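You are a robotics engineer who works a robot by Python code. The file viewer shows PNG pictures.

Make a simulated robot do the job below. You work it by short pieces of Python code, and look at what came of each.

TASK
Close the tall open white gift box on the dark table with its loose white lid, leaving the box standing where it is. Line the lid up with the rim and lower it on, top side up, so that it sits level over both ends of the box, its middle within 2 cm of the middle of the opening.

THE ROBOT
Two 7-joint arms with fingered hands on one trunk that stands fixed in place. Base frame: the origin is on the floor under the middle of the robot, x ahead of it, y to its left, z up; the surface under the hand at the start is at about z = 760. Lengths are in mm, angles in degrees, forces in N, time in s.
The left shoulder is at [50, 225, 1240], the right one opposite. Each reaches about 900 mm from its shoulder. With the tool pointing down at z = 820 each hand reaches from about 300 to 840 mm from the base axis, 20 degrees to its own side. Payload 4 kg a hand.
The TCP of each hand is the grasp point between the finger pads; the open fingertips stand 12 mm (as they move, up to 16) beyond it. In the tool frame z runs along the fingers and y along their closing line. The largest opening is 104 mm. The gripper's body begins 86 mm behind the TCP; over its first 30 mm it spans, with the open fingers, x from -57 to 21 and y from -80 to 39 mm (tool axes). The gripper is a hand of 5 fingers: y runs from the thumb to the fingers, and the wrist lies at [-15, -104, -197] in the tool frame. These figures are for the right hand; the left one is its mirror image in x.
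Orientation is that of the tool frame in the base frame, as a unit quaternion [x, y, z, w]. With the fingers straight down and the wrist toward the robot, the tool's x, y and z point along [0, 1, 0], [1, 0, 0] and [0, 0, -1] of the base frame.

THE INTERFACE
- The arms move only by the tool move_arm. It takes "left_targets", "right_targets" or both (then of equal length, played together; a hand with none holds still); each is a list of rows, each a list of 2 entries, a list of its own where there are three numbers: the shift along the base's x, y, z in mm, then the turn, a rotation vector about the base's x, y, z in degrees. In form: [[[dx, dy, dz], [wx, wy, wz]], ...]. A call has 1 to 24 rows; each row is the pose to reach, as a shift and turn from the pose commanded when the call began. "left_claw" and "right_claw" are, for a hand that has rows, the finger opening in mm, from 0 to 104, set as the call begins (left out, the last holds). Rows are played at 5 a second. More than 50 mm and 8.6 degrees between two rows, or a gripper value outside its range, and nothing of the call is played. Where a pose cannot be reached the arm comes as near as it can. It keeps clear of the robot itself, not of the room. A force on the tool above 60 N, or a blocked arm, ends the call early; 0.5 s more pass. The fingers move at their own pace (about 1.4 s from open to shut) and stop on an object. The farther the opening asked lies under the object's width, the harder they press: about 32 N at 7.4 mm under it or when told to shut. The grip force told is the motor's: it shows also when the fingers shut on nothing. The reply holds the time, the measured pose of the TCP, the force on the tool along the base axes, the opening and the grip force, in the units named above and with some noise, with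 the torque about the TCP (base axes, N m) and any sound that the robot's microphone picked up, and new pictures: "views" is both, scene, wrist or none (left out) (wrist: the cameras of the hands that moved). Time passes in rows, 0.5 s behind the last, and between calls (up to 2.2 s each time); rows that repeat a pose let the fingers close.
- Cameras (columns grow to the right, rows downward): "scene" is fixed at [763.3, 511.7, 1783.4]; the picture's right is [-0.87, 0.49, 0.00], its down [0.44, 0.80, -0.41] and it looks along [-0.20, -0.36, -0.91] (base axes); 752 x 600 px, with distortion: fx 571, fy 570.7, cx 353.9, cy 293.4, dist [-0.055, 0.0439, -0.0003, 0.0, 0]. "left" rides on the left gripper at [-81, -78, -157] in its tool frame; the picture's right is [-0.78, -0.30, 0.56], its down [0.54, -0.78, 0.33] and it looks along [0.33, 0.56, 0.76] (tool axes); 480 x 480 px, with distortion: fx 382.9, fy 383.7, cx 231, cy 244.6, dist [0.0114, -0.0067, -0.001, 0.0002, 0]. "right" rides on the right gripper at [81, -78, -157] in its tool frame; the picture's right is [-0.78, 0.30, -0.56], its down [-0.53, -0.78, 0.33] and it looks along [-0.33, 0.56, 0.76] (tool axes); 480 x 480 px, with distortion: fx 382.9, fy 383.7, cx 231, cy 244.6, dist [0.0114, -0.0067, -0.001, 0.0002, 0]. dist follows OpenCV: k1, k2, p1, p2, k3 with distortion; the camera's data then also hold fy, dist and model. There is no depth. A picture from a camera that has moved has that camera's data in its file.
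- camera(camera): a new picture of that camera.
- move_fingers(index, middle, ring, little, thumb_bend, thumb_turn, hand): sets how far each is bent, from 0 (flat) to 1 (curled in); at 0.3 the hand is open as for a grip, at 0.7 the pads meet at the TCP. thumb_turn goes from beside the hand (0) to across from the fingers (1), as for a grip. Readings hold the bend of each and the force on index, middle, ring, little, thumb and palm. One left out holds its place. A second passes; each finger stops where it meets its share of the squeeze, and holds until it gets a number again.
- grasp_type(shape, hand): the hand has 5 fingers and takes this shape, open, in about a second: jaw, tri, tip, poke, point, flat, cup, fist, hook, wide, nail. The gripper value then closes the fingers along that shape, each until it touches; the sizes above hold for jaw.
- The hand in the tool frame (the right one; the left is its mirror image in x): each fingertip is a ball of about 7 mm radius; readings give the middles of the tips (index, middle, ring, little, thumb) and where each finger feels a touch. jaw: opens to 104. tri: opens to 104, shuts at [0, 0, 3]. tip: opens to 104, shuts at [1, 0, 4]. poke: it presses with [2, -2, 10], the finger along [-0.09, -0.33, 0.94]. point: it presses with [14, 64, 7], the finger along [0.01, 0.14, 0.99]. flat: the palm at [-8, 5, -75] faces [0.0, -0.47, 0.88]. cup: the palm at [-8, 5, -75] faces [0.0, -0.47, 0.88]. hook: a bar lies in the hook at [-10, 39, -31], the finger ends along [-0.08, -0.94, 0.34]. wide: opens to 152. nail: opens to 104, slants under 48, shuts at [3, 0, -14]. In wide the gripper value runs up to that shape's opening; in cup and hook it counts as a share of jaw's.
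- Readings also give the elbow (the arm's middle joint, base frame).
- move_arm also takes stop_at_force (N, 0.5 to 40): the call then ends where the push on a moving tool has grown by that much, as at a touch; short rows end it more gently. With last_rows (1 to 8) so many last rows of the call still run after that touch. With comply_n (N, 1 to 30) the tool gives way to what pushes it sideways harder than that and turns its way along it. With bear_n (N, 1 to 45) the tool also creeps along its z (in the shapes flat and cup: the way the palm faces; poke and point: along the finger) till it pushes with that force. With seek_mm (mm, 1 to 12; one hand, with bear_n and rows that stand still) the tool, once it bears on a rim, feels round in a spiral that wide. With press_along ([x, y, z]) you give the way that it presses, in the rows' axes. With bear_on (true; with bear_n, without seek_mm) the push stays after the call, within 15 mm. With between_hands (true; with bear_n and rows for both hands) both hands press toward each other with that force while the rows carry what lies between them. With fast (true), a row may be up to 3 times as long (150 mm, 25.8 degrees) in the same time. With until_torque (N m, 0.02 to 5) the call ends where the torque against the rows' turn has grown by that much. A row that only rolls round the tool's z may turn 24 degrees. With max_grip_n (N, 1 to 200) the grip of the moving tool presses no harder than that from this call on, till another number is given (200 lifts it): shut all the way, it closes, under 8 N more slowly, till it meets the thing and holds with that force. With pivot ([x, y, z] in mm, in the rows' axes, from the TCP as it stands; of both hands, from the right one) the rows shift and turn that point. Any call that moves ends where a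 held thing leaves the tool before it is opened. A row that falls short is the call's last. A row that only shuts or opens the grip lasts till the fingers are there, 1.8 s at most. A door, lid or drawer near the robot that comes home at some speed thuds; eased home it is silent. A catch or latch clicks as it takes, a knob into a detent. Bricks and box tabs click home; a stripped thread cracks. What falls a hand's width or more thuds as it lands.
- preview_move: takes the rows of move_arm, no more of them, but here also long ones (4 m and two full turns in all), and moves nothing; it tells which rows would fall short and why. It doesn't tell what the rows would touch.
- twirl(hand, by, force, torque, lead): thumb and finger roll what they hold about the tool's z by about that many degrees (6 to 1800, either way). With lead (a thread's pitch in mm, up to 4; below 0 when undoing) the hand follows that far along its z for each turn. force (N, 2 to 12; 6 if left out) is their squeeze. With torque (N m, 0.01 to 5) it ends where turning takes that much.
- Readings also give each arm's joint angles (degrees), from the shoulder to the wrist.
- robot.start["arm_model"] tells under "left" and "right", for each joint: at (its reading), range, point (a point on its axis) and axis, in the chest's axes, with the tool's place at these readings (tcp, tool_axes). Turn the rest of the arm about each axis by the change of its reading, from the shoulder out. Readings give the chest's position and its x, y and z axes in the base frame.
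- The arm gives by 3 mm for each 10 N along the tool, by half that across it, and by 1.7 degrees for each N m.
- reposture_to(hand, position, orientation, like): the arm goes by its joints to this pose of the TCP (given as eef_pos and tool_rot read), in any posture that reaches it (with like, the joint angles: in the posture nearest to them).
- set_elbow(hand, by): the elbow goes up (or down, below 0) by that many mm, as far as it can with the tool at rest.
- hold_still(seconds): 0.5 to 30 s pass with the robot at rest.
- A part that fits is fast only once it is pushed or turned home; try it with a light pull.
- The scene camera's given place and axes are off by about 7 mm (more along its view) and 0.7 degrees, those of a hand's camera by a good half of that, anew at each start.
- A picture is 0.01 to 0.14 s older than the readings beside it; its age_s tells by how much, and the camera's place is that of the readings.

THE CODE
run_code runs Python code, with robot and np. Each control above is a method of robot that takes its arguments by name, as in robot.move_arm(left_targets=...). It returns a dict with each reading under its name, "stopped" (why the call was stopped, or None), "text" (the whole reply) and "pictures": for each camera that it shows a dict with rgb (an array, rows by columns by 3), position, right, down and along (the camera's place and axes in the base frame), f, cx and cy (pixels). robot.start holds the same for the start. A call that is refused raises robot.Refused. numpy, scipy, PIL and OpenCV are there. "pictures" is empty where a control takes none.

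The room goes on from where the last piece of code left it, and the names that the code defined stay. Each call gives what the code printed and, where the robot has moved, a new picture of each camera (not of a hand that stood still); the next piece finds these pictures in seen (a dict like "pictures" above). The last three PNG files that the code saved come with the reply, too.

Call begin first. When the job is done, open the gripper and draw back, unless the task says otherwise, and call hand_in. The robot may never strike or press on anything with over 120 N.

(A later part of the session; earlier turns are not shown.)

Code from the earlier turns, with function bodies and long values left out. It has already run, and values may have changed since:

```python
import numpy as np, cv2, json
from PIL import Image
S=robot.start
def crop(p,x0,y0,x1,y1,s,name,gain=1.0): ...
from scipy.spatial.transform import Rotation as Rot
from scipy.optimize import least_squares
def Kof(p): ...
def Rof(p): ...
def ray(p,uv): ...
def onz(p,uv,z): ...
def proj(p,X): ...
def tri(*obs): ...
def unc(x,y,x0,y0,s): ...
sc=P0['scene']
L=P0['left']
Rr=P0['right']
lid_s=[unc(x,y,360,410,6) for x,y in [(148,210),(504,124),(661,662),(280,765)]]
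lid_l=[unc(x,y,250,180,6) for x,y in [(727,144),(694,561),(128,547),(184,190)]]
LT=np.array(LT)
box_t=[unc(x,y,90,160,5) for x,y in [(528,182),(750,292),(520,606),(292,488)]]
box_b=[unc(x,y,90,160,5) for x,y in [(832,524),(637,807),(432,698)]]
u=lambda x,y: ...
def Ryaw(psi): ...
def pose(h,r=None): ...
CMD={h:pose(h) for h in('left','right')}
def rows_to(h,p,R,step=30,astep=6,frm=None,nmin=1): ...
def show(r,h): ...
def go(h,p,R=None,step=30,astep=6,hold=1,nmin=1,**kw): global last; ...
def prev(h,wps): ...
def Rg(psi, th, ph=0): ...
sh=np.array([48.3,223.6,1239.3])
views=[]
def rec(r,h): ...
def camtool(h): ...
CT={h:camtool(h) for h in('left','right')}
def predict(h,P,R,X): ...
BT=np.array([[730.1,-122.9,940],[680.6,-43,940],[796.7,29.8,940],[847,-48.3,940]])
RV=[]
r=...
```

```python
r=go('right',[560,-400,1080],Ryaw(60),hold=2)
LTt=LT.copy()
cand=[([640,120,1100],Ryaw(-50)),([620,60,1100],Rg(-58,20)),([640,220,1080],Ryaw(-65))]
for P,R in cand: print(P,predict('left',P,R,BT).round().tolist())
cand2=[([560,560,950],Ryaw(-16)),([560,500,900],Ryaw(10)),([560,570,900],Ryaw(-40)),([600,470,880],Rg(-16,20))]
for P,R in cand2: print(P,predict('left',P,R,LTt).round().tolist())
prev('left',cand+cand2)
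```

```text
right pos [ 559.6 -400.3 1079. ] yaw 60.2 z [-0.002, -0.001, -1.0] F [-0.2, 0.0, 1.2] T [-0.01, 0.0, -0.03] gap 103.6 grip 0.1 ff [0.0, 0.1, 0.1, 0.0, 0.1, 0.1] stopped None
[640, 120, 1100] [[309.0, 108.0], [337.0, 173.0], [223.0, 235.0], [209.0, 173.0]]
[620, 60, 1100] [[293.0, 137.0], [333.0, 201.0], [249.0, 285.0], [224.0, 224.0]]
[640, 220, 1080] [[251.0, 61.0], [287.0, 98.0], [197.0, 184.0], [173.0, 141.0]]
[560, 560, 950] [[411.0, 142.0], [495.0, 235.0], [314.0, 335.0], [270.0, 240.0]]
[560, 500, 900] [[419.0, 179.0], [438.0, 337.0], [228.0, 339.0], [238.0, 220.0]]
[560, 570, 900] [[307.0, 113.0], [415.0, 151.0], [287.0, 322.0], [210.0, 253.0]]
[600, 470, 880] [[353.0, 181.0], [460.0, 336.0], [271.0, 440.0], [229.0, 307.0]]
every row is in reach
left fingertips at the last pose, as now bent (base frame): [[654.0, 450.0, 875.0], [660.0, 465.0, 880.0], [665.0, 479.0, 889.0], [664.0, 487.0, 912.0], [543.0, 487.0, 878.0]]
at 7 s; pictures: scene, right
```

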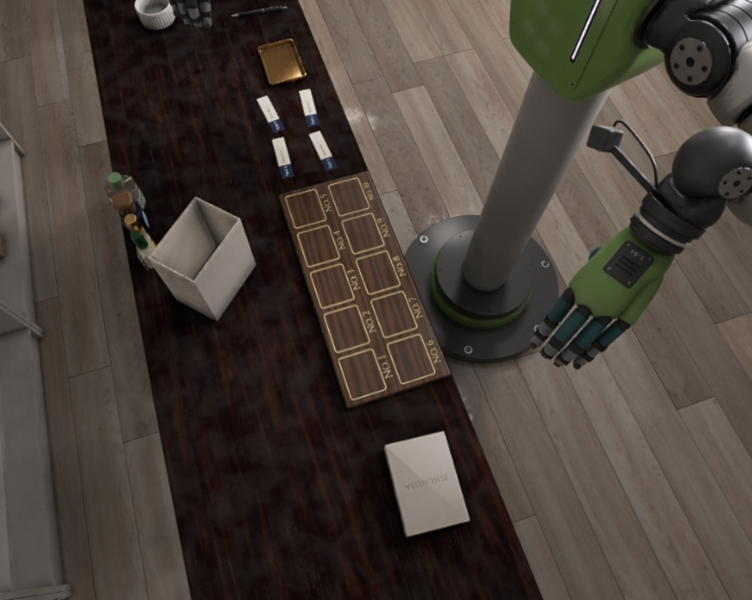

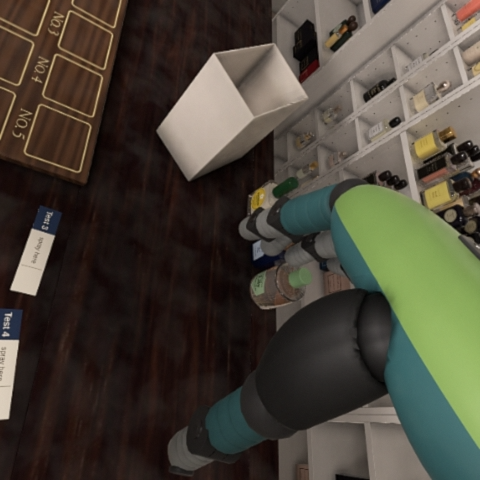

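```python
RV.append(seen['right'])
r=robot.grasp_type(shape='wide',hand='left');print(r['text']);last=r
LV=[]
for i,(P,R) in enumerate([([640,200,1100],Ryaw(-50)),([640,70,1100],Rg(-50,20))]):
    r=go('left',P,R,hold=3)
    r=robot.camera(camera='left'); LV.append(r['pictures']['left']);
    crop(LV[-1],0,0,480,480,2,'v%d.png'%i,1.3)
c=np.array([763.5,-46,0])-15*Ryaw(-58)[:,0]
for th in (15,20):
    prev('left',[(c+[0,0,1020],Rg(-58,th)),(c+[0,0,915],Rg(-58,th)),(c+[10,-5,915],Rg(-58,th))])
```

```text
time: 7.8
left_eef_pos: [414.6, 413.3, 1153.1]
left_tool_rot: [0.59, 0.807, 0.0, 0.0]
left_ft_force: [-1.2, 0.5, 0.1]
left_ft_torque: [0.0, 0.04, -0.01]
left_finger_gap: 149.0
left_gripper_force: 0.1
left_shape: wide
left_bend: [0.15, 0.18, 0.14, 0.05, 0.0, 1.0]
left_finger forces: [0.1, 0.0, 0.0, 0.1, 0.1, 0.1]
left_fingertips: [[-5.6, 80.5, -13.3], [11.0, 80.5, -11.2], [27.7, 80.4, -15.7], [44.3, 73.6, -33.0], [0.3, -83.2, -13.8]]
left_joint angles: [-0.3, 84.1, 26.3, 128.8, 71.7, -91.6, 50.5]
left_elbow: [68.1, 574.3, 1210.6]
right_eef_pos: [559.7, -400.3, 1079.0]
right_tool_rot: [0.257, 0.966, -0.001, -0.001]
right_ft_force: [0.1, 0.1, 0.2]
right_ft_torque: [0.01, -0.01, 0.01]
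right_finger_gap: 103.6
right_gripper_force: 0.0
right_shape: jaw
right_bend: [0.3, 0.3, 0.3, 0.3, 0.3, 0.97]
right_finger forces: [0.0, 0.0, 0.0, 0.0, 0.0, 0.1]
right_fingertips: [[6.0, 57.8, 2.7], [-10.5, 59.6, 4.8], [-27.8, 59.0, 0.7], [-43.7, 57.3, -18.8], [0.0, -58.8, 1.9]]
right_joint angles: [59.5, 61.2, -37.4, 80.2, 98.6, -87.0, -46.7]
right_elbow: [213.4, -525.3, 1165.4]
chest position: [-1.7, -1.4, 1239.3]
chest axes: [[1.0, 0.0, 0.0], [0.0, 1.0, 0.0], [0.0, 0.0, 1.0]]
left pos [ 640.7  198.8 1100.3] yaw -50.1 z [0.003, -0.001, -1.0] F [-0.8, 0.0, 0.2] T [0.0, -0.01, 0.0] gap 151.7 grip 0.0 ff [0.0, 0.0, 0.1, 0.0, 0.1, 0.1] stopped None
left pos [ 638.3   98.5 1100.2] yaw -49.9 z [0.211, 0.174, -0.962] F [0.2, -0.2, 0.1] T [0.0, -0.01, 0.0] gap 151.7 grip 0.0 ff [0.0, 0.0, 0.0, 0.0, 0.0, 0.0] stopped None
left hand would fall short: row 1, 2, 3 (row 1: joint 1, 2 at its end (1 is at the shoulder); short by 184.0 mm and 9.0 degrees; another posture of the arm reaches the last pose)
left fingertips at the last pose, as now bent (base frame): [[796.0, -105.0, 929.0], [811.0, -96.0, 931.0], [825.0, -88.0, 938.0], [832.0, -76.0, 961.0], [713.0, 39.0, 930.0]]
left hand would fall short: row 1, 2, 3 (row 1: joint 1, 2 at its end (1 is at the shoulder); short by 184.0 mm and 8.0 degrees; another posture of the arm reaches the last pose)
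left fingertips at the last pose, as now bent (base frame): [[795.0, -106.0, 928.0], [809.0, -97.0, 931.0], [823.0, -89.0, 940.0], [828.0, -78.0, 964.0], [712.0, 38.0, 929.0]]
at 12 s; pictures: scene, left, v0.png, v1.png
```

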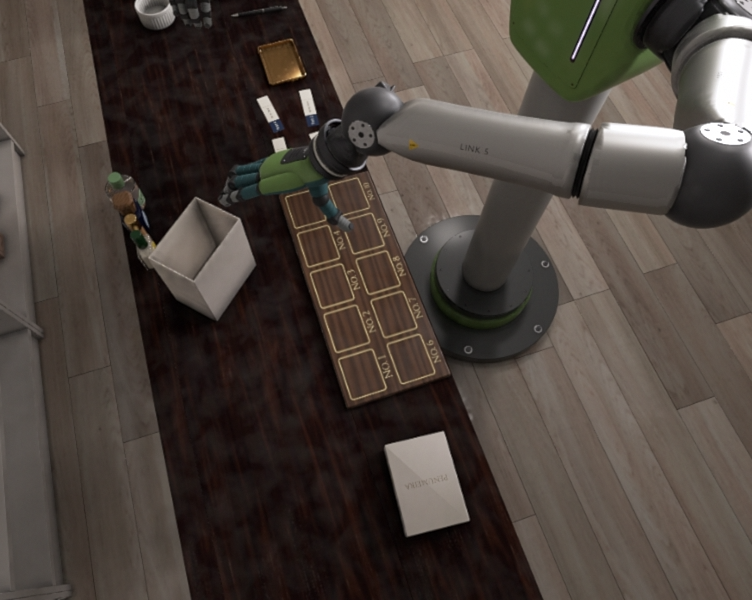

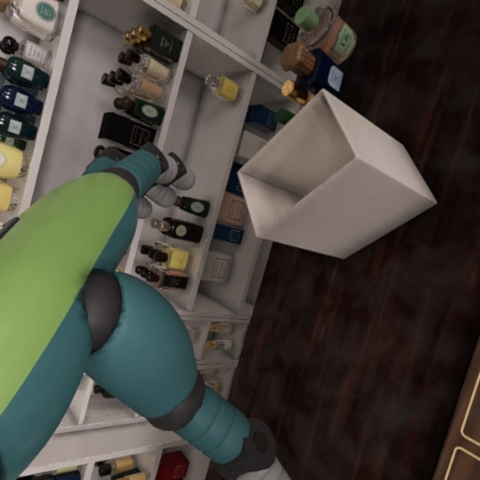

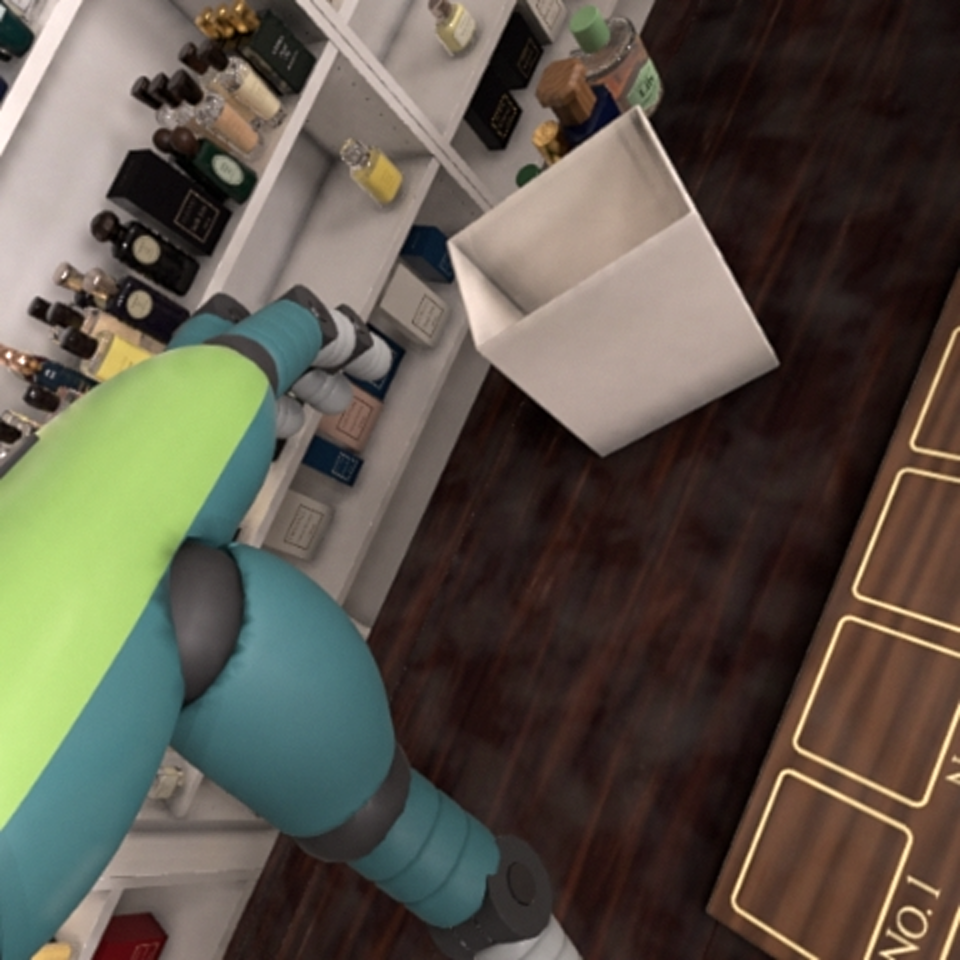

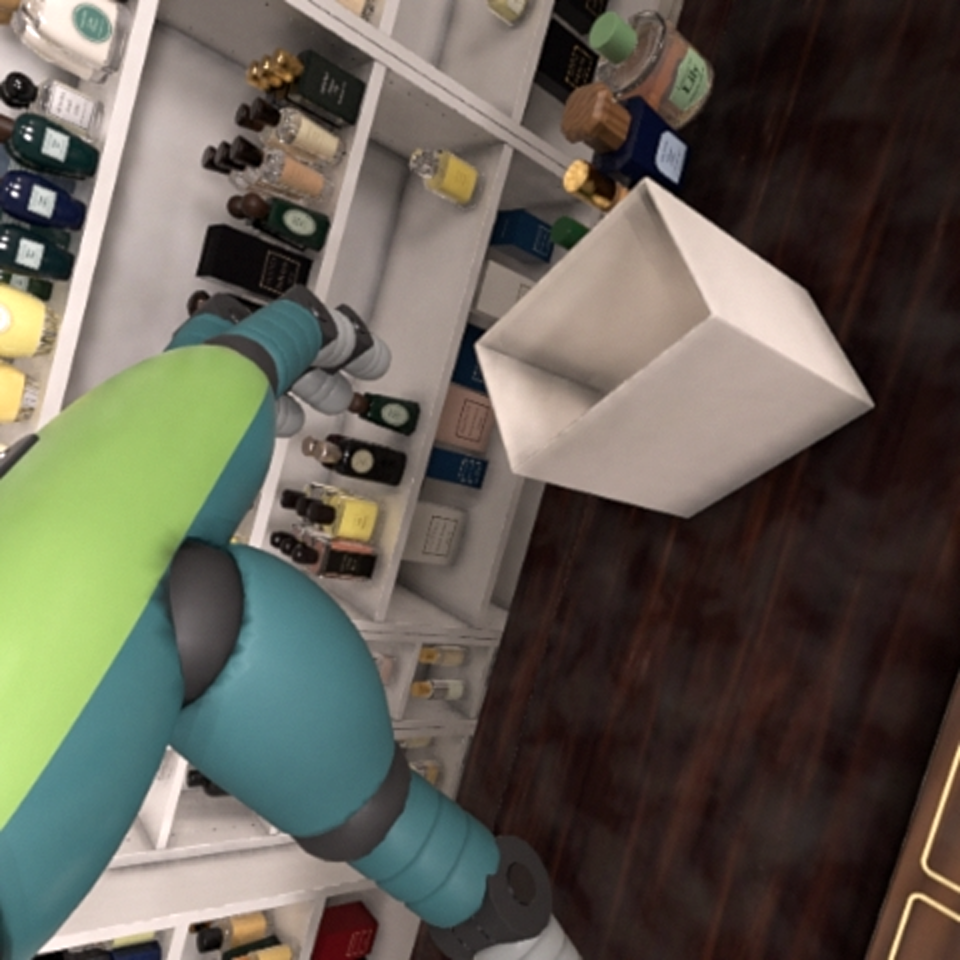

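```python
print(last['text'])
AM=S['arm_model'];CH=np.array(S['chest position'])
def fk(h,q):
    m=AM[h];R=np.eye(3);t=np.zeros(3);pts=[]
    for i in range(7):
        a=np.array(m['axis'][i]);a=a/np.linalg.norm(a);p=np.array(m['point'][i])
        pts.append(R@p+t+CH)
        Ri=Rot.from_rotvec(a*np.radians(q[i]-m['at'][i])).as_matrix()
        t=R@(p-Ri@p)+t;R=R@Ri
    return R@np.array(m['tcp'])+t+CH,R@np.array(m['tool_axes']).T,pts
print(fk('left',last['left_joint angles'])[:2],pose('left'))
def ik(h,P,R,q0,w=0.01):
    rg=np.array(AM[h]['range'])
    def f(q):
        p,M,_=fk(h,q);return np.r_[p-P,5*Rot.from_matrix(M@R.T).as_rotvec(degrees=True),w*(q-q0)]
    s=least_squares(f,np.clip(q0,rg[:,0]+1.1,rg[:,1]-1.1),bounds=(rg[:,0]+1,rg[:,1]-1));return s.x,np.linalg.norm(s.fun[:6])
rng=np.random.default_rng(0);rg=np.array(AM['left']['range'])
l=np.array([610.5,480,0])-15*Ryaw(-16)[:,0]
for name,P,R in [('box',c+[0,0,920],Rg(-58,20)),('lid',l+[0,0,780],Rg(-16,20))]:
    print(name)
    for i in range(16):
        q,e=ik('left',P,R,rng.uniform(rg[:,0],rg[:,1])*0.7)
        if e<1: print(q,'elbow',fk('left',q)[2][3])
```

```text
time: 12.3
left_eef_pos: [638.3, 98.5, 1100.2]
left_tool_rot: [0.93, 0.34, 0.13, -0.046]
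left_ft_force: [0.2, -0.2, 0.1]
left_ft_torque: [0.0, -0.01, 0.0]
left_finger_gap: 151.7
left_gripper_force: 0.0
left_shape: wide
left_bend: [0.14, 0.16, 0.13, 0.0, 0.0, 1.0]
left_finger forces: [0.0, 0.0, 0.0, 0.0, 0.0, 0.0]
left_fingertips: [[-6.0, 83.5, -15.9], [11.2, 82.4, -13.0], [27.9, 83.8, -17.0], [45.2, 77.0, -37.5], [1.0, -83.9, -14.8]]
left_joint angles: [-66.4, 146.7, 65.3, 92.7, 87.7, -43.1, 9.1]
left_elbow: [332.5, 400.4, 1353.0]
left hand out of reach, approached as far as the arm can: row 5 (row 5: joint 1, 2 at its end (1 is at the shoulder); short by 29.0 mm and 4.0 degrees)
right_eef_pos: [559.5, -400.1, 1079.0]
right_tool_rot: [0.257, 0.966, -0.001, -0.001]
right_ft_force: [-0.4, 0.2, 0.2]
right_ft_torque: [0.03, 0.02, 0.0]
right_finger_gap: 103.6
right_gripper_force: 0.1
right_shape: jaw
right_bend: [0.3, 0.3, 0.3, 0.3, 0.3, 0.97]
right_finger forces: [0.1, 0.0, 0.0, 0.1, 0.0, 0.1]
right_fingertips: [[6.0, 57.8, 2.7], [-10.5, 59.6, 4.8], [-27.8, 59.0, 0.7], [-43.7, 57.3, -18.8], [0.0, -58.8, 1.9]]
right_joint angles: [59.5, 61.2, -37.3, 80.2, 98.6, -87.0, -46.7]
right_elbow: [213.4, -525.3, 1165.4]
left joints allow a turn about the tool's z of: [0.0, -10.0]
chest position: [-1.7, -1.3, 1239.3]
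chest axes: [[1.0, 0.0001, 0.0], [-0.0001, 1.0, -0.0001], [0.0, 0.0001, 1.0]]
(array([ 636.4,   97.4, 1099.9]), array([[ 0.7,  0.6,  0.2],
       [ 0.6, -0.8,  0.2],
       [ 0.3,  0. , -1. ]])) (array([ 638.3,   98.5, 1100.2]), array([[ 0.7,  0.6,  0.2],
       [ 0.6, -0.8,  0.2],
       [ 0.3,  0. , -1. ]]))
box
[  83.3   -0.8 -105.6   40.    89.2  -34.1  -18.9] elbow [ 395.1  199.7 1193.5]
[ 57.3 -22.    3.8  40.   -0.6 -59.6 -53.2] elbow [ 332.7   93.7 1080.6]
[  62.9   -6.7  -42.6   40.1 -143.9   54.3  146.4] elbow [ 363.1  169.6 1094.6]
[  58.4  -14.1  -18.6   40.1 -163.    58.4  136.5] elbow [ 346.1  132.1 1078.4]
[ 57.3 -22.    3.8  40.   -0.6 -59.6 -53.2] elbow [ 332.7   93.7 1080.6]
[ 59.1 -12.4 -23.8  40.   21.1 -57.7 -41.3] elbow [ 349.6  140.8 1080.3]
[ 58.8 -13.1 -21.7  40.   19.5 -58.  -42.2] elbow [ 348.2  137.4 1079.5]
[ 62.9  -6.7 -42.6  40.   36.1 -54.3 -33.6] elbow [ 363.1  169.6 1094.6]
[  85.3   -1.4 -111.4   40.   -84.8   31.9  161. ] elbow [ 396.   196.2 1203.6]
[  59.   -12.5  -23.3   40.1 -159.3   57.8  138.6] elbow [ 349.3  140.  1080.1]
[ 63.3  -6.2 -44.3  40.   37.5 -53.9 -33. ] elbow [ 364.3  171.9 1096.5]
[ 57.3 -22.    3.8  40.   -0.6 -59.6 -53.2] elbow [ 332.7   93.7 1080.6]
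lid
[ 67.1 -12.5 103.1  75.4 153.6  54.4  65.3] elbow [ 365.3  166.5 1100.8]
[ 18.8  24.9   5.4  75.4  23.8 -56.1 -34.3] elbow [169.1 372.9 946. ]
[  23.5   45.7  -26.7   75.4 -144.2   44.8  171. ] elbow [ 164.8  468.1 1016.6]
[ 26.   48.7 -33.   75.4  37.3 -42.7  -4.9] elbow [ 168.3  479.2 1031.5]
[  63.2  -13.2   97.    75.4  -23.9  -56.1 -110.2] elbow [ 355.5  162.8 1081.7]
[ 19.5  20.3  11.5  75.4  20.6 -58.  -39.7] elbow [176.  348.9 937.8]
[ 63.1  59.3 -96.7  75.4  39.9 -26.2  30.3] elbow [ 221.9  514.4 1148.6]
[ 91.1   4.2 146.   75.4 139.9  36.7  29. ] elbow [ 396.8  260.3 1229.4]
[  20.9   15.4   18.    75.4 -163.    59.8  134.3] elbow [185.9 322.3 932.3]
[  20.9   15.4   18.    75.4 -163.    59.8  134.3] elbow [185.9 322.3 932.3]
[ 19.2  22.3   8.9  75.4  22.  -57.3 -37.4] elbow [172.8 359.2 940.9]
[ 19.8  38.2 -13.3  75.4  31.9 -49.5 -18.7] elbow [161.  436.4 984.5]
[ 58.1  59.4 -89.1  75.4  40.6 -27.9  25.8] elbow [ 214.5  514.7 1136.5]
[ 45.1 -10.9  68.6  75.4 -11.  -61.8 -89.1] elbow [299.4 175.4 999.4]
at 12 s; pictures: none, as the robot has not moved
```

```python
CMD['left']=pose('left')
r=go('left',[590,330,1100],Rg(-30,10),hold=2)
print(r['left_joint angles'],r['left_elbow'])
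P=np.array([560,480,1050.]);R=Ryaw(-16)
q,e=ik('left',P,R,np.array([45,40,-40,90,35,-70,-10.]));print(q,e,fk('left',q)[2][3])
```

```text
left pos [ 592.8  330.2 1102.1] yaw -30.2 z [0.093, 0.146, -0.985] F [-0.4, -0.3, -0.4] T [-0.02, -0.03, -0.01] gap 151.7 grip 0.1 ff [0.0, 0.0, 0.0, 0.2, 0.0, 0.1] stopped None
[-49.8, 120.2, 46.5, 100.3, 94.8, -42.9, 4.3] [200.8, 517.9, 1353.5]
[ 35.1  61.3  -9.9  89.3  70.7 -79.6 -10.5] 0.0018588770749246753 [ 162.6  529.1 1110.8]
at 14 s; pictures: scene, left
```

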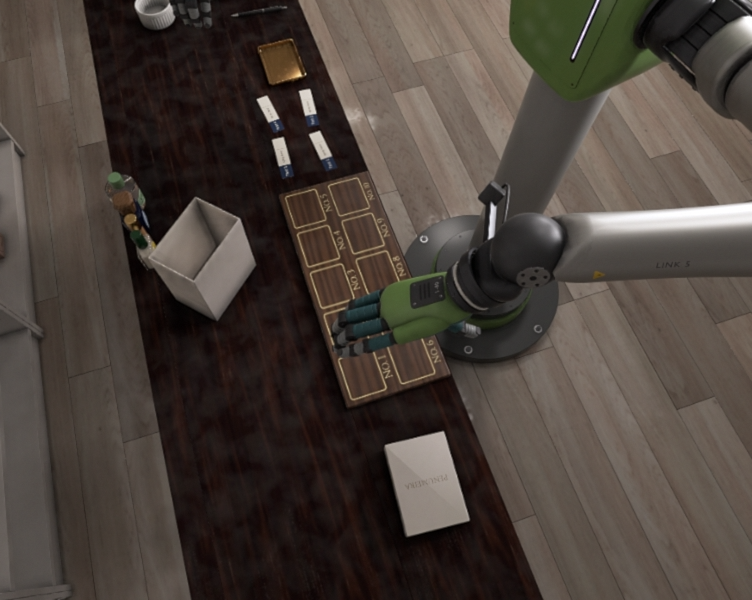

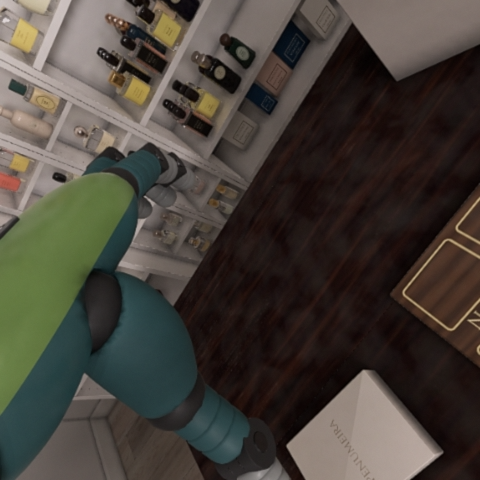

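```python
LV.append(seen['left'])
P=np.array([560,480,1050.]);R=Ryaw(-16)
q,e=ik('left',P,R,np.array([60,30,-40,90,45,-80,-10.]));print(q,e,fk('left',q)[2][3])
r=robot.reposture_to(hand='left',position=P.tolist(),orientation=Rot.from_matrix(R).as_quat().tolist(),like=q.tolist());last=r
show(r,'left');print(r['left_joint angles'],r['left_elbow'])
CMD['left']=(P,R)
for th in (15,20):
    prev('left',[(l+[0,0,950],Rg(-16,th)),(l+[0,0,778],Rg(-16,th)),(l+[0,0,1010],Rg(-16,th)),([680,200,1010],Rg(-40,th)),(c+[0,0,1010],Rg(-58,th)),(c+[0,0,915],Rg(-58,th)),(c+[10,-5,915],Rg(-58,th))])
```

```text
[ 34.3  58.5  -6.1  89.2  67.9 -82.4 -11.6] 0.002351310517168355 [ 168.8  520.9 1097.8]
left pos [ 560.8  479.3 1050.4] yaw -15.8 z [0.0, 0.0, -1.0] F [0.7, 0.5, -0.1] T [0.0, -0.03, -0.01] gap 151.7 grip 0.2 ff [0.0, 0.1, 0.0, 0.0, 0.1, 0.0] stopped None
[33.8, 58.8, -6.1, 89.9, 68.1, -82.1, -11.0] [169.7, 523.6, 1099.5]
every row is in reach
left fingertips at the last pose, as now bent (base frame): [[797.0, -134.0, 928.0], [811.0, -125.0, 930.0], [825.0, -118.0, 939.0], [830.0, -106.0, 962.0], [714.0, 9.0, 929.0]]
every row is in reach
left fingertips at the last pose, as now bent (base frame): [[796.0, -135.0, 927.0], [810.0, -126.0, 931.0], [823.0, -119.0, 941.0], [827.0, -108.0, 965.0], [712.0, 9.0, 929.0]]
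at 18 s; pictures: scene, left
```

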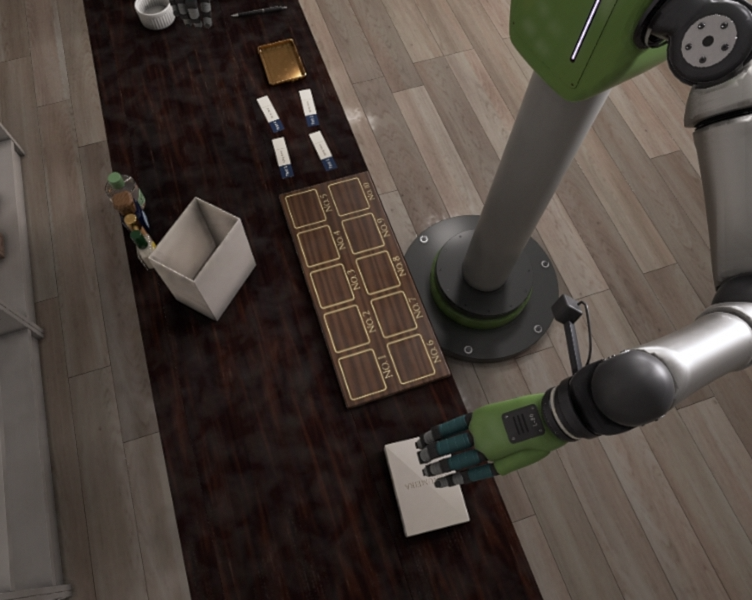

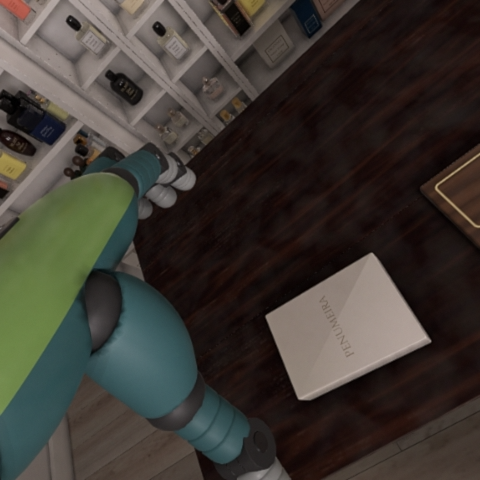

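```python
LV.append(seen['left'])
for i,(P,R) in enumerate([([520,480,900],Ryaw(10)),([530,560,900],Ryaw(-35)),([600,460,880],Rg(-16,17))]):
    r=go('left',P,R,hold=3)
    r=robot.camera(camera='left'); LV.append(r['pictures']['left']);
    crop(LV[-1],0,0,480,480,2,'v%d.png'%i,1.2)
print(last['left_joint angles'])
```

```text
left pos [520.5 478.7 899.8] yaw 9.8 z [0.0, -0.006, -1.0] F [-0.1, -0.1, -0.8] T [-0.03, -0.02, 0.01] gap 151.7 grip 0.0 ff [0.0, 0.0, 0.0, 0.0, 0.2, 0.1] stopped None
left pos [529.5 559.5 901. ] yaw -35.0 z [0.0, 0.0, -1.0] F [0.2, 0.1, 0.4] T [0.0, -0.03, -0.03] gap 151.7 grip 0.0 ff [0.0, 0.0, 0.0, 0.1, 0.0, 0.1] stopped None
left pos [600.8 461.4 881. ] yaw -16.0 z [0.078, 0.284, -0.956] F [0.1, 0.0, 0.5] T [0.03, 0.01, -0.03] gap 151.7 grip 0.0 ff [0.1, 0.0, 0.1, 0.0, 0.0, 0.1] stopped None
[23.8, 48.3, -16.2, 87.5, 40.8, -60.9, -11.0]
at 24 s; pictures: scene, left, v0.png, v1.png, v2.png
```

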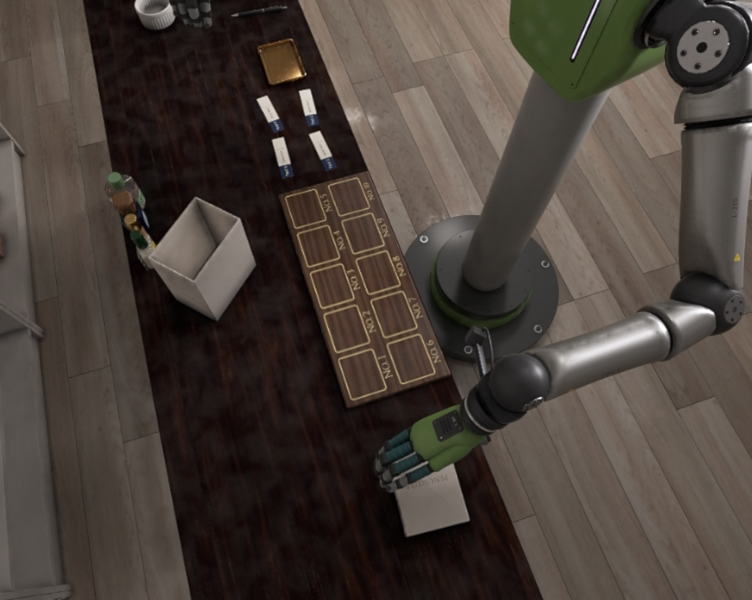

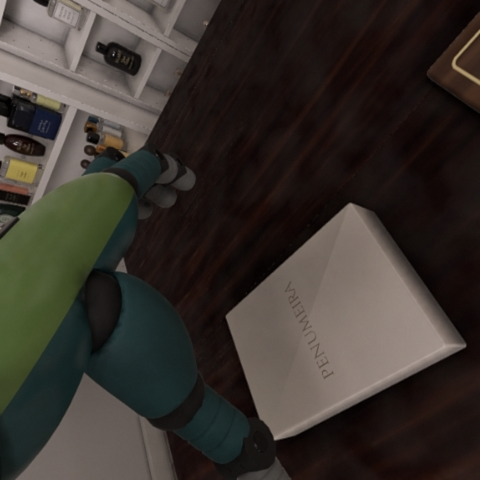

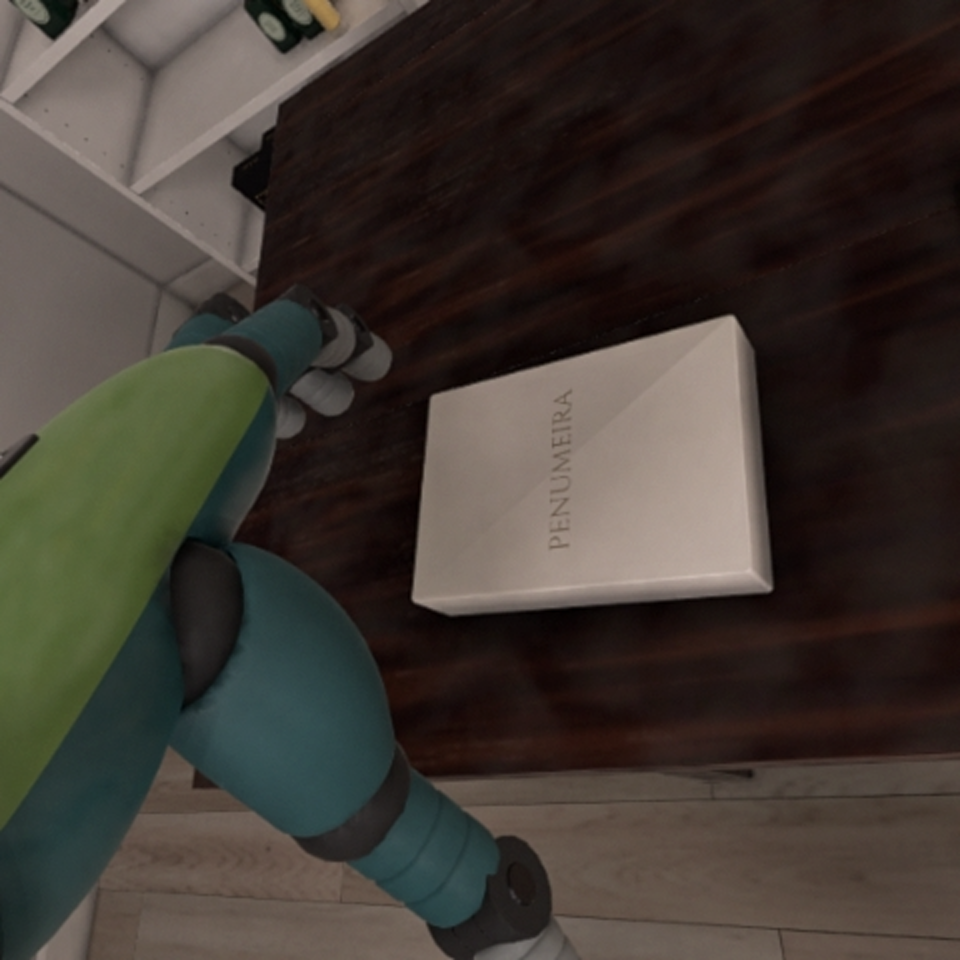

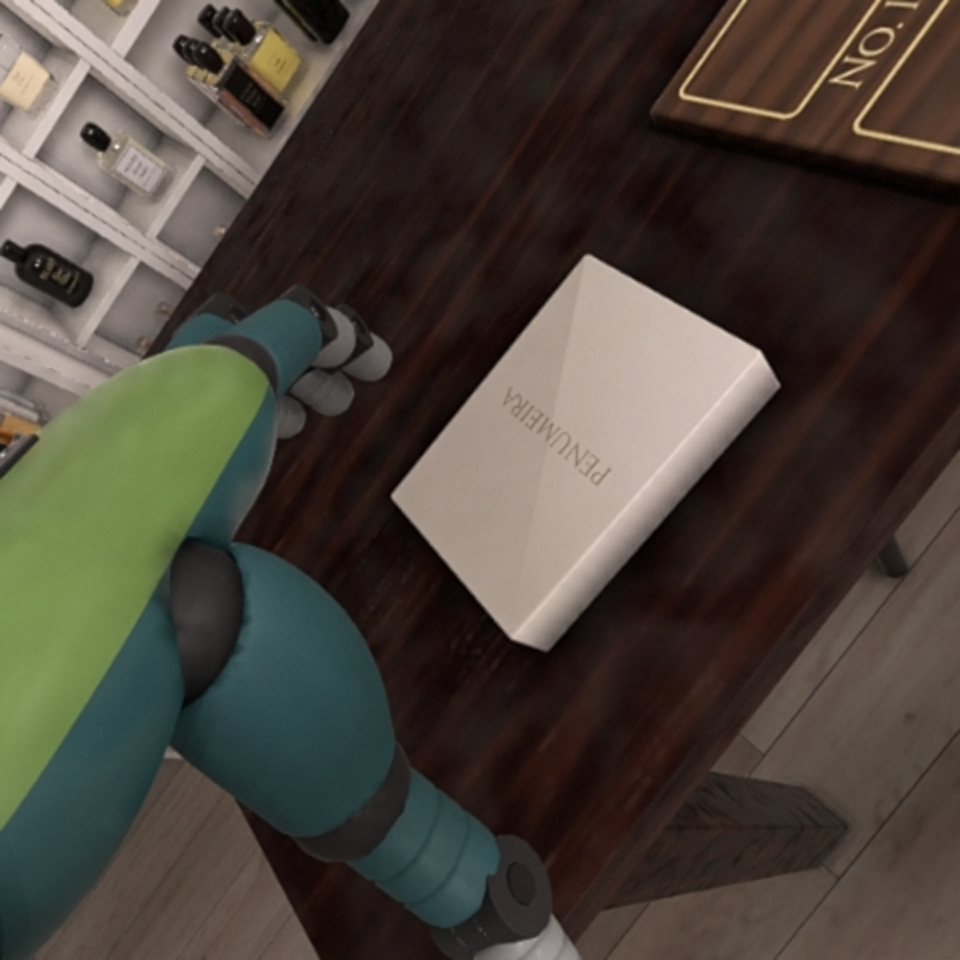

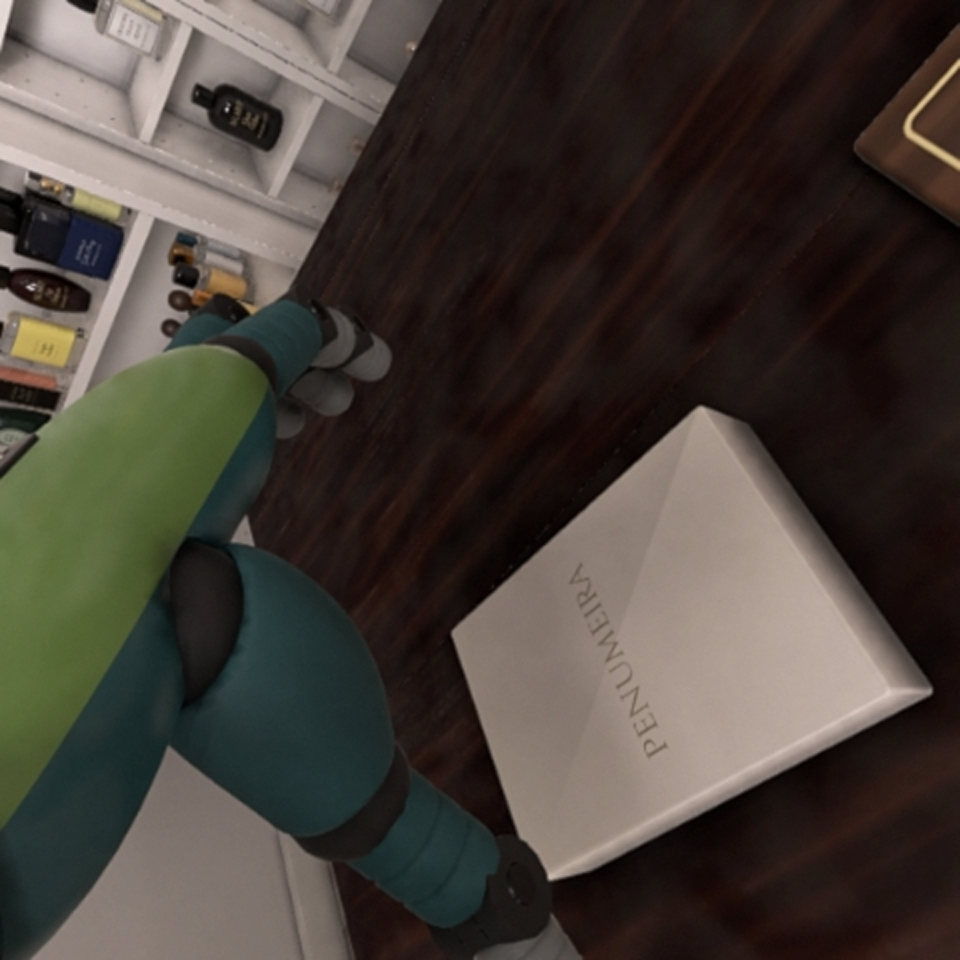

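```python
u2=lambda x,y: unc(x,y,0,0,2)
OBS=[] # cam, pic, obj, corner(0-3 top,4-7 bottom), uv
def add(cam,p,obj,d,f=u2):
    for k,v in d.items(): OBS.append((cam,p,obj,k,np.array(f(*v))))
idn=lambda x,y:(x,y)
add('right',RV[0],'box',{0:(446,542),1:(286,461),2:(361,260),3:(494,347),5:(179,557),4:(309,613)})
add('right',RV[1],'box',{0:(459,382),1:(334,246),2:(457,150),3:(557,266),5:(221,391),4:(322,489)})
add('right',RV[2],'box',{0:(428,367),1:(344,211),2:(508,186),3:(579,313),5:(233,361),4:(299,479)})
add('right',Rr,'box',{0:(706,648),1:(420,543),2:(461,82),5:(97,697),6:(163,315),4:(350,773)},u)
add('left',LV[0],'box',{0:(638,105),1:(695,211),2:(480,351),3:(447,242),5:(779,363),6:(602,456)})
add('left',LV[1],'box',{0:(646,177),1:(714,316),2:(513,473),3:(475,345),5:(875,404),6:(687,517),4:(805,289)})
add('left',LV[4],'lid',{0:(734,315),1:(752,571),2:(412,599),3:(431,396),4:(753,349),5:(773,591),6:(449,615)})
add('left',LV[5],'lid',{0:(588,254),1:(761,351),2:(511,637),3:(391,496),5:(781,384),6:(547,652)})
add('left',LV[6],'lid',{0:(701,405),1:(890,691),3:(451,634),4:(747,423),5:(933,690)})
add('left',L,'lid',dict(enumerate(lid_l)),idn)
add('left',L,'lid',{4:(760,192),5:(728,599),6:(180,584)},lambda x,y:unc(x,y,250,180,6))
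add('scene',sc,'lid',dict(enumerate(lid_s)),idn)
add('scene',sc,'box',dict(enumerate(box_t)),idn)
add('scene',sc,'box',{5:box_b[0],6:box_b[1],7:box_b[2]},idn)
SG=np.array([[-1,-1],[-1,1],[1,1],[1,-1]])
def corners(cx,cy,yaw,Ln,W,zt,zb):
    a=np.radians(yaw);uu=np.array([np.cos(a),np.sin(a)]);vv=np.array([-np.sin(a),np.cos(a)])
    xy=np.array([cx,cy])+SG[:,:1]*uu*Ln/2+SG[:,1:]*vv*W/2
    return np.r_[np.c_[xy,[zt]*4],np.c_[xy,[zb]*4]]
def corr(p,d):
    q=dict(p);M=Rof(p);q['position']=p['position']+M@d[:3];M=M@Rot.from_rotvec(d[3:],degrees=True).as_matrix()
    q.update(right=M[:,0],down=M[:,1],along=M[:,2]);return q
CI={'scene':13,'left':19,'right':25}
pics=[]
for o in OBS:
    if o[0]!='scene' and not any(o[1] is p for p in pics): pics.append(o[1])
def res(x):
    C={'box':corners(*x[:6],x[12]),'lid':corners(*x[6:12],x[12])};out=[]
    cache={}
    for cam,p,obj,k,uv in OBS:
        if id(p) not in cache:
            q=corr(p,x[CI[cam]:CI[cam]+6])
            if cam!='scene':
                j=[i for i,pp in enumerate(pics) if pp is p][0]; q=corr(q,x[31+6*j:37+6*j])
            cache[id(p)]=q
        out+=list((proj(cache[id(p)],C[obj][k])[0]-uv)/0.5)
    out+=list(x[13:19]/[5,5,8,.5,.5,.5])+list(x[19:25]/[3,3,3,.35,.35,.35])+list(x[25:31]/[3,3,3,.35,.35,.35])
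    out+=list((x[31:].reshape(-1,6)/[.4,.4,.4,.08,.08,.08]).ravel())
    return np.array(out)
x0=np.r_[763.5,-46,32,137,94,940,610,480,74,147,103,795,760,np.zeros(18+6*len(pics))]
s=least_squares(res,x0);X=s.x;sd=np.sqrt(np.diag(np.linalg.inv(s.jac.T@s.jac)))
np.set_printoptions(precision=2)
print('box',X[:6],sd[:6]);print('lid',X[6:12],sd[6:12]);print('table',X[12],sd[12])
for k,i in CI.items(): print(k,X[i:i+6],sd[i:i+6])
print(np.sqrt(np.mean(s.fun[:2*len(OBS)]**2))*.5, np.abs(s.fun[:2*len(OBS)]).max()*.5)
```

```text
box [769.72 -46.73  32.18 139.58  95.45 935.86] [0.87 0.87 0.16 0.38 0.3  1.54]
lid [615.41 481.99  73.71 150.2  105.   790.12] [0.84 0.8  0.16 0.5  0.39 1.61]
table 760.4114735652093 1.636711384057918
scene [-3.14  6.94 -2.16  0.11 -0.07  0.18] [3.13 3.28 2.24 0.18 0.17 0.11]
left [ 0.6   0.58 -7.39  0.08  0.    0.71] [1.35 1.05 1.4  0.13 0.1  0.13]
right [-4.27  0.34 -0.89  0.22  0.48 -0.44] [1.38 1.39 1.67 0.13 0.12 0.13]
0.3898018969866694 1.058099464184778
at 24 s; pictures: none, as the robot has not moved
```

```python
BOX=X[:6].copy();LID=X[6:12].copy()
def cc(cam,p): return corr(p,X[CI[cam]:CI[cam]+6])
TH=18;OFF=10
psiL=LID[2]-90;psiB=BOX[2]-90
l=np.r_[LID[:2],0]-OFF*Ryaw(psiL)[:,0];c=np.r_[BOX[:2],0]-OFF*Ryaw(psiB)[:,0]
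r=go('left',l+[0,0,850],Rg(psiL,TH),hold=4,left_claw=104)
print(r['left_fingertips'],r['left_bend'])
print((np.array(r['left_fingertips'])@Rg(0,TH).T))
r=go('left',l+[0,0,850],Rg(psiL,TH),hold=4,left_claw=135)
print(r['left_fingertips'],r['left_bend'])
print((np.array(r['left_fingertips'])@Rg(0,TH).T))
prev('left',[(l+[0,0,776],Rg(psiL,TH)),(l+[0,0,1010],Rg(psiL,TH)),([680,200,1010],Rg(-40,TH)),(c+[0,0,1010],Rg(psiB,TH)),(c+[0,0,915],Rg(psiB,TH)),(c+[8,-5,915],Rg(psiB,TH))])
print(ik('left',c+[0,0,920],Rg(psiB,TH),np.array([63,-6,-44,40,37,-54,-33.])))
```

```text
left pos [614.2 472.7 849.3] yaw -16.3 z [0.088, 0.298, -0.951] F [1.0, 0.3, -0.2] T [-0.02, -0.02, -0.03] gap 104.6 grip 0.1 ff [0.0, 0.0, 0.1, 0.0, 0.0, 0.0] stopped None
[[-6.3, 57.5, 3.4], [11.3, 58.6, 4.5], [28.5, 60.8, 0.5], [43.2, 57.3, -19.9], [-0.1, -58.7, 1.2]] [0.3, 0.3, 0.3, 0.31, 0.35, 0.97]
[[ 57.5   -4.94  -5.18]
 [ 58.6   12.14  -0.79]
 [ 60.8   27.26   8.33]
 [ 57.3   34.94  32.28]
 [-58.7    0.28  -1.17]]
left pos [614.2 472.8 849.3] yaw -16.3 z [0.088, 0.298, -0.951] F [0.4, 0.2, 0.4] T [0.0, -0.02, -0.01] gap 135.1 grip 0.0 ff [0.1, 0.1, 0.1, 0.1, 0.0, 0.1] stopped None
[[-6.0, 74.1, -7.6], [10.6, 75.1, -5.9], [28.5, 74.8, -10.3], [42.6, 69.6, -28.4], [0.0, -74.3, -8.7]] [0.21, 0.21, 0.19, 0.11, 0.0, 1.0]
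[[ 74.1   -8.05   5.37]
 [ 75.1    8.26   8.89]
 [ 74.8   23.92  18.6 ]
 [ 69.6   31.74  40.17]
 [-74.3   -2.69   8.27]]
every row is in reach
left fingertips at the last pose, as now bent (base frame): [[802.0, -124.0, 920.0], [817.0, -116.0, 924.0], [829.0, -108.0, 933.0], [834.0, -99.0, 956.0], [727.0, 5.0, 923.0]]
(array([ 66.43,  -8.65, -41.85,  31.46,  40.56, -52.1 , -37.62]), np.float64(0.0013382448480236742))
at 27 s; pictures: scene, left
```

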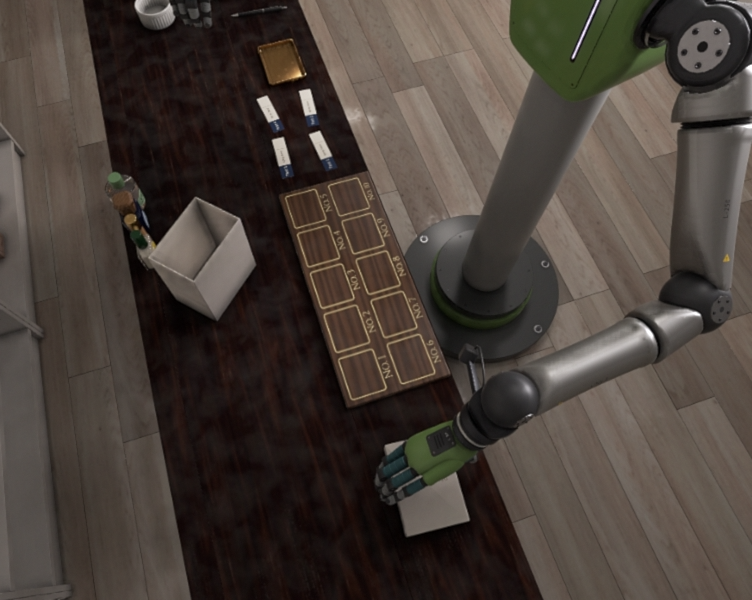

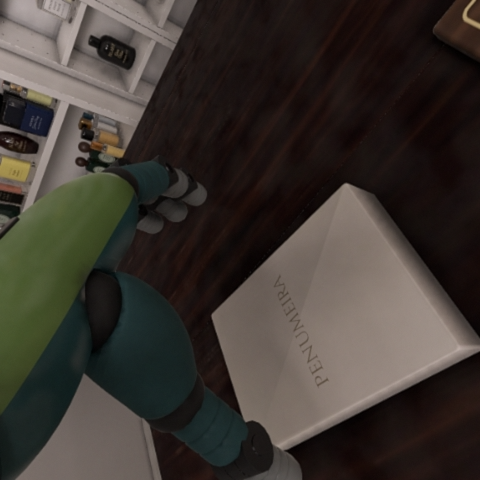

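```python
r=go('left',l+[0,0,805],Rg(psiL,TH),step=15,hold=1)
r=go('left',l+[0,0,777],Rg(psiL,TH),step=5,hold=2,stop_at_force=5)
def overlay(p,pts,name,s=2,box=None,gain=1.3,edges=None):
    x0,y0,x1,y1=box or (0,0,p['rgb'].shape[1],p['rgb'].shape[0])
    im=np.clip(p['rgb'][y0:y1,x0:x1].astype(float)*gain,0,255).astype(np.uint8)
    im=cv2.resize(im,None,fx=s,fy=s,interpolation=cv2.INTER_CUBIC)
    for P_,col in pts:
        uv=(proj(p,P_)-[x0,y0]+.5)*s-.5
        for a in uv: cv2.circle(im,(int(round(a[0])),int(round(a[1]))),3,col,1,cv2.LINE_AA)
    Image.fromarray(im).save(name)
pl=robot.camera(camera='left')['pictures']['left']
overlay(cc('left',pl),[(corners(*LID,760.4),(255,0,0))],'a.png')
```

```text
left pos [613.3 473.  805. ] yaw -16.3 z [0.088, 0.298, -0.951] F [0.7, 1.0, -0.7] T [-0.01, 0.0, 0.0] gap 135.1 grip 0.3 ff [0.0, 0.0, 0.0, 0.1, 0.0, 0.0] stopped None
left pos [613.2 471.9 777.1] yaw -16.3 z [0.088, 0.298, -0.951] F [-0.6, 0.4, 0.6] T [0.01, -0.03, -0.02] gap 135.1 grip 0.1 ff [0.1, 0.1, 0.0, 0.0, 0.0, 0.0] stopped None
at 30 s; pictures: scene, left, a.png
```

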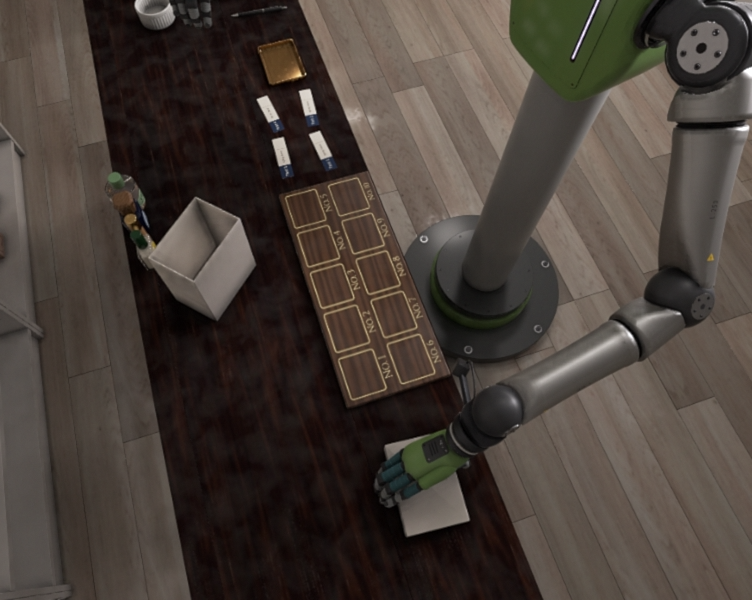

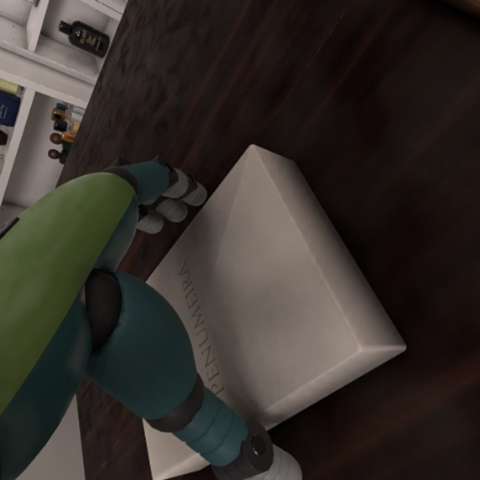

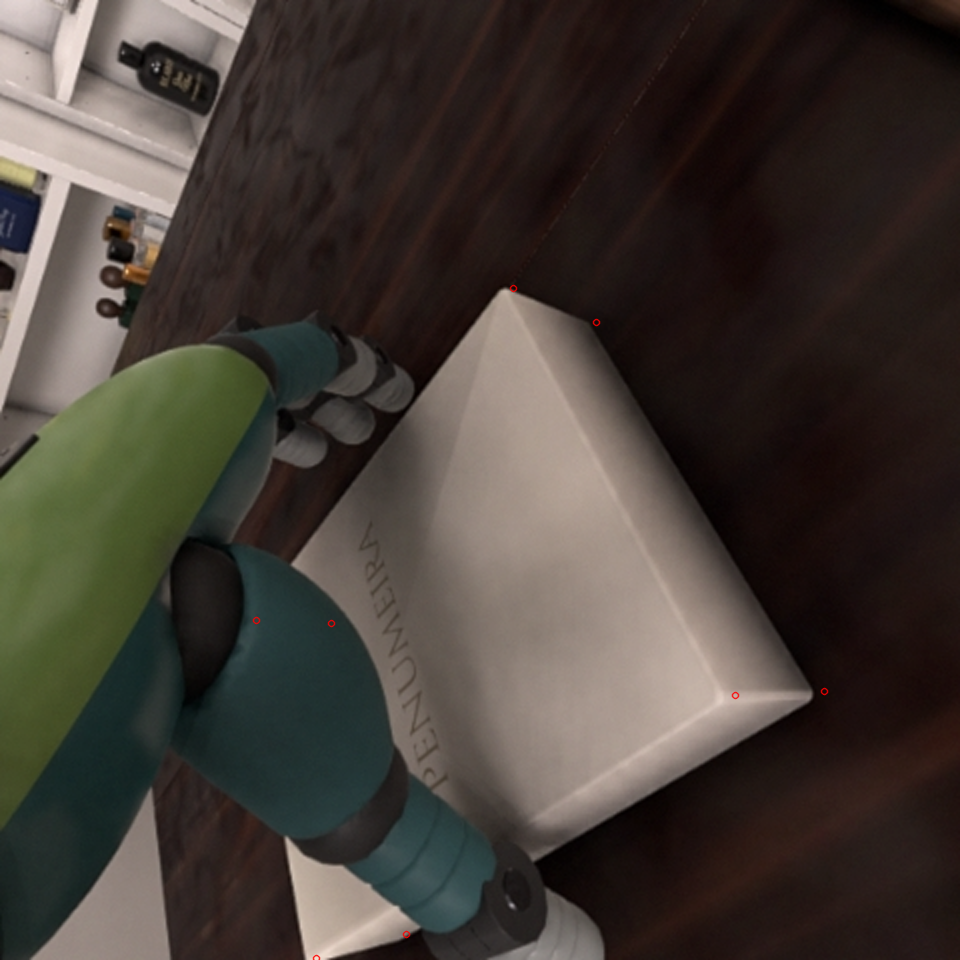

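```python
PL_open=pl
r=go('left',l+[0,0,777],Rg(psiL,TH),hold=8,left_claw=85,max_grip_n=12)
print(r['text'])
pl=robot.camera(camera='left')['pictures']['left'];PL_grip=pl
overlay(cc('left',pl),[(corners(*LID,760.4),(255,0,0))],'a.png')
```

```text
left pos [613.5 472.  778.9] yaw -16.3 z [0.091, 0.293, -0.952] F [0.5, -0.9, 3.1] T [-0.1, -0.11, -0.05] gap 107.0 grip 11.9 ff [17.0, 1.0, 1.1, 0.1, 18.9, 0.0] stopped None
time: 32.6
left_eef_pos: [613.5, 472.0, 778.9]
left_tool_rot: [0.79, 0.593, 0.126, -0.091]
left_ft_force: [0.5, -0.9, 3.1]
left_mean force: [-0.1, 0.07, 1.99]
left_ft_torque: [-0.1, -0.11, -0.05]
left_finger_gap: 107.0
left_gripper_force: 11.9
left_shape: wide
left_bend: [0.28, 0.33, 0.34, 0.38, 0.38, 0.97]
left_finger forces: [17.0, 1.0, 1.1, 0.1, 18.9, 0.0]
left_fingertips: [[-6.1, 61.6, 2.4], [10.1, 55.7, 3.6], [27.0, 53.4, 1.0], [43.0, 51.0, -16.6], [0.4, -63.9, -1.4]]
left_touch: [[-8.0, 49.1, -14.5], [10.7, 48.9, 3.8], [28.9, 47.6, 1.3], -, [-0.8, -57.0, -11.3]]
left_joint angles: [22.8, 41.8, -19.4, 72.2, 38.3, -46.3, -17.6]
left_elbow: [168.6, 452.9, 1001.8]
right_eef_pos: [559.2, -400.4, 1079.1]
right_tool_rot: [0.257, 0.966, -0.001, -0.001]
right_ft_force: [0.9, 0.6, 0.1]
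right_mean force: [0.05, -0.02, 0.01]
right_ft_torque: [-0.06, 0.01, 0.01]
right_finger_gap: 103.6
right_gripper_force: 0.1
right_shape: jaw
right_bend: [0.3, 0.3, 0.3, 0.3, 0.3, 0.97]
right_finger forces: [0.0, 0.1, 0.1, 0.1, 0.1, 0.1]
right_fingertips: [[6.0, 57.8, 2.7], [-10.5, 59.6, 4.8], [-27.8, 59.0, 0.7], [-43.7, 57.3, -18.8], [0.0, -58.8, 1.9]]
right_joint angles: [59.4, 61.2, -37.3, 80.3, 98.6, -87.0, -46.7]
right_elbow: [212.5, -528.3, 1163.3]
left joints allow a turn about the tool's z of: [70.0, -140.0]
chest position: [-1.9, -1.5, 1239.3]
chest axes: [[1.0, 0.0, 0.0002], [0.0, 1.0, 0.0001], [-0.0002, -0.0001, 1.0]]
at 33 s; pictures: scene, left, a.png
```

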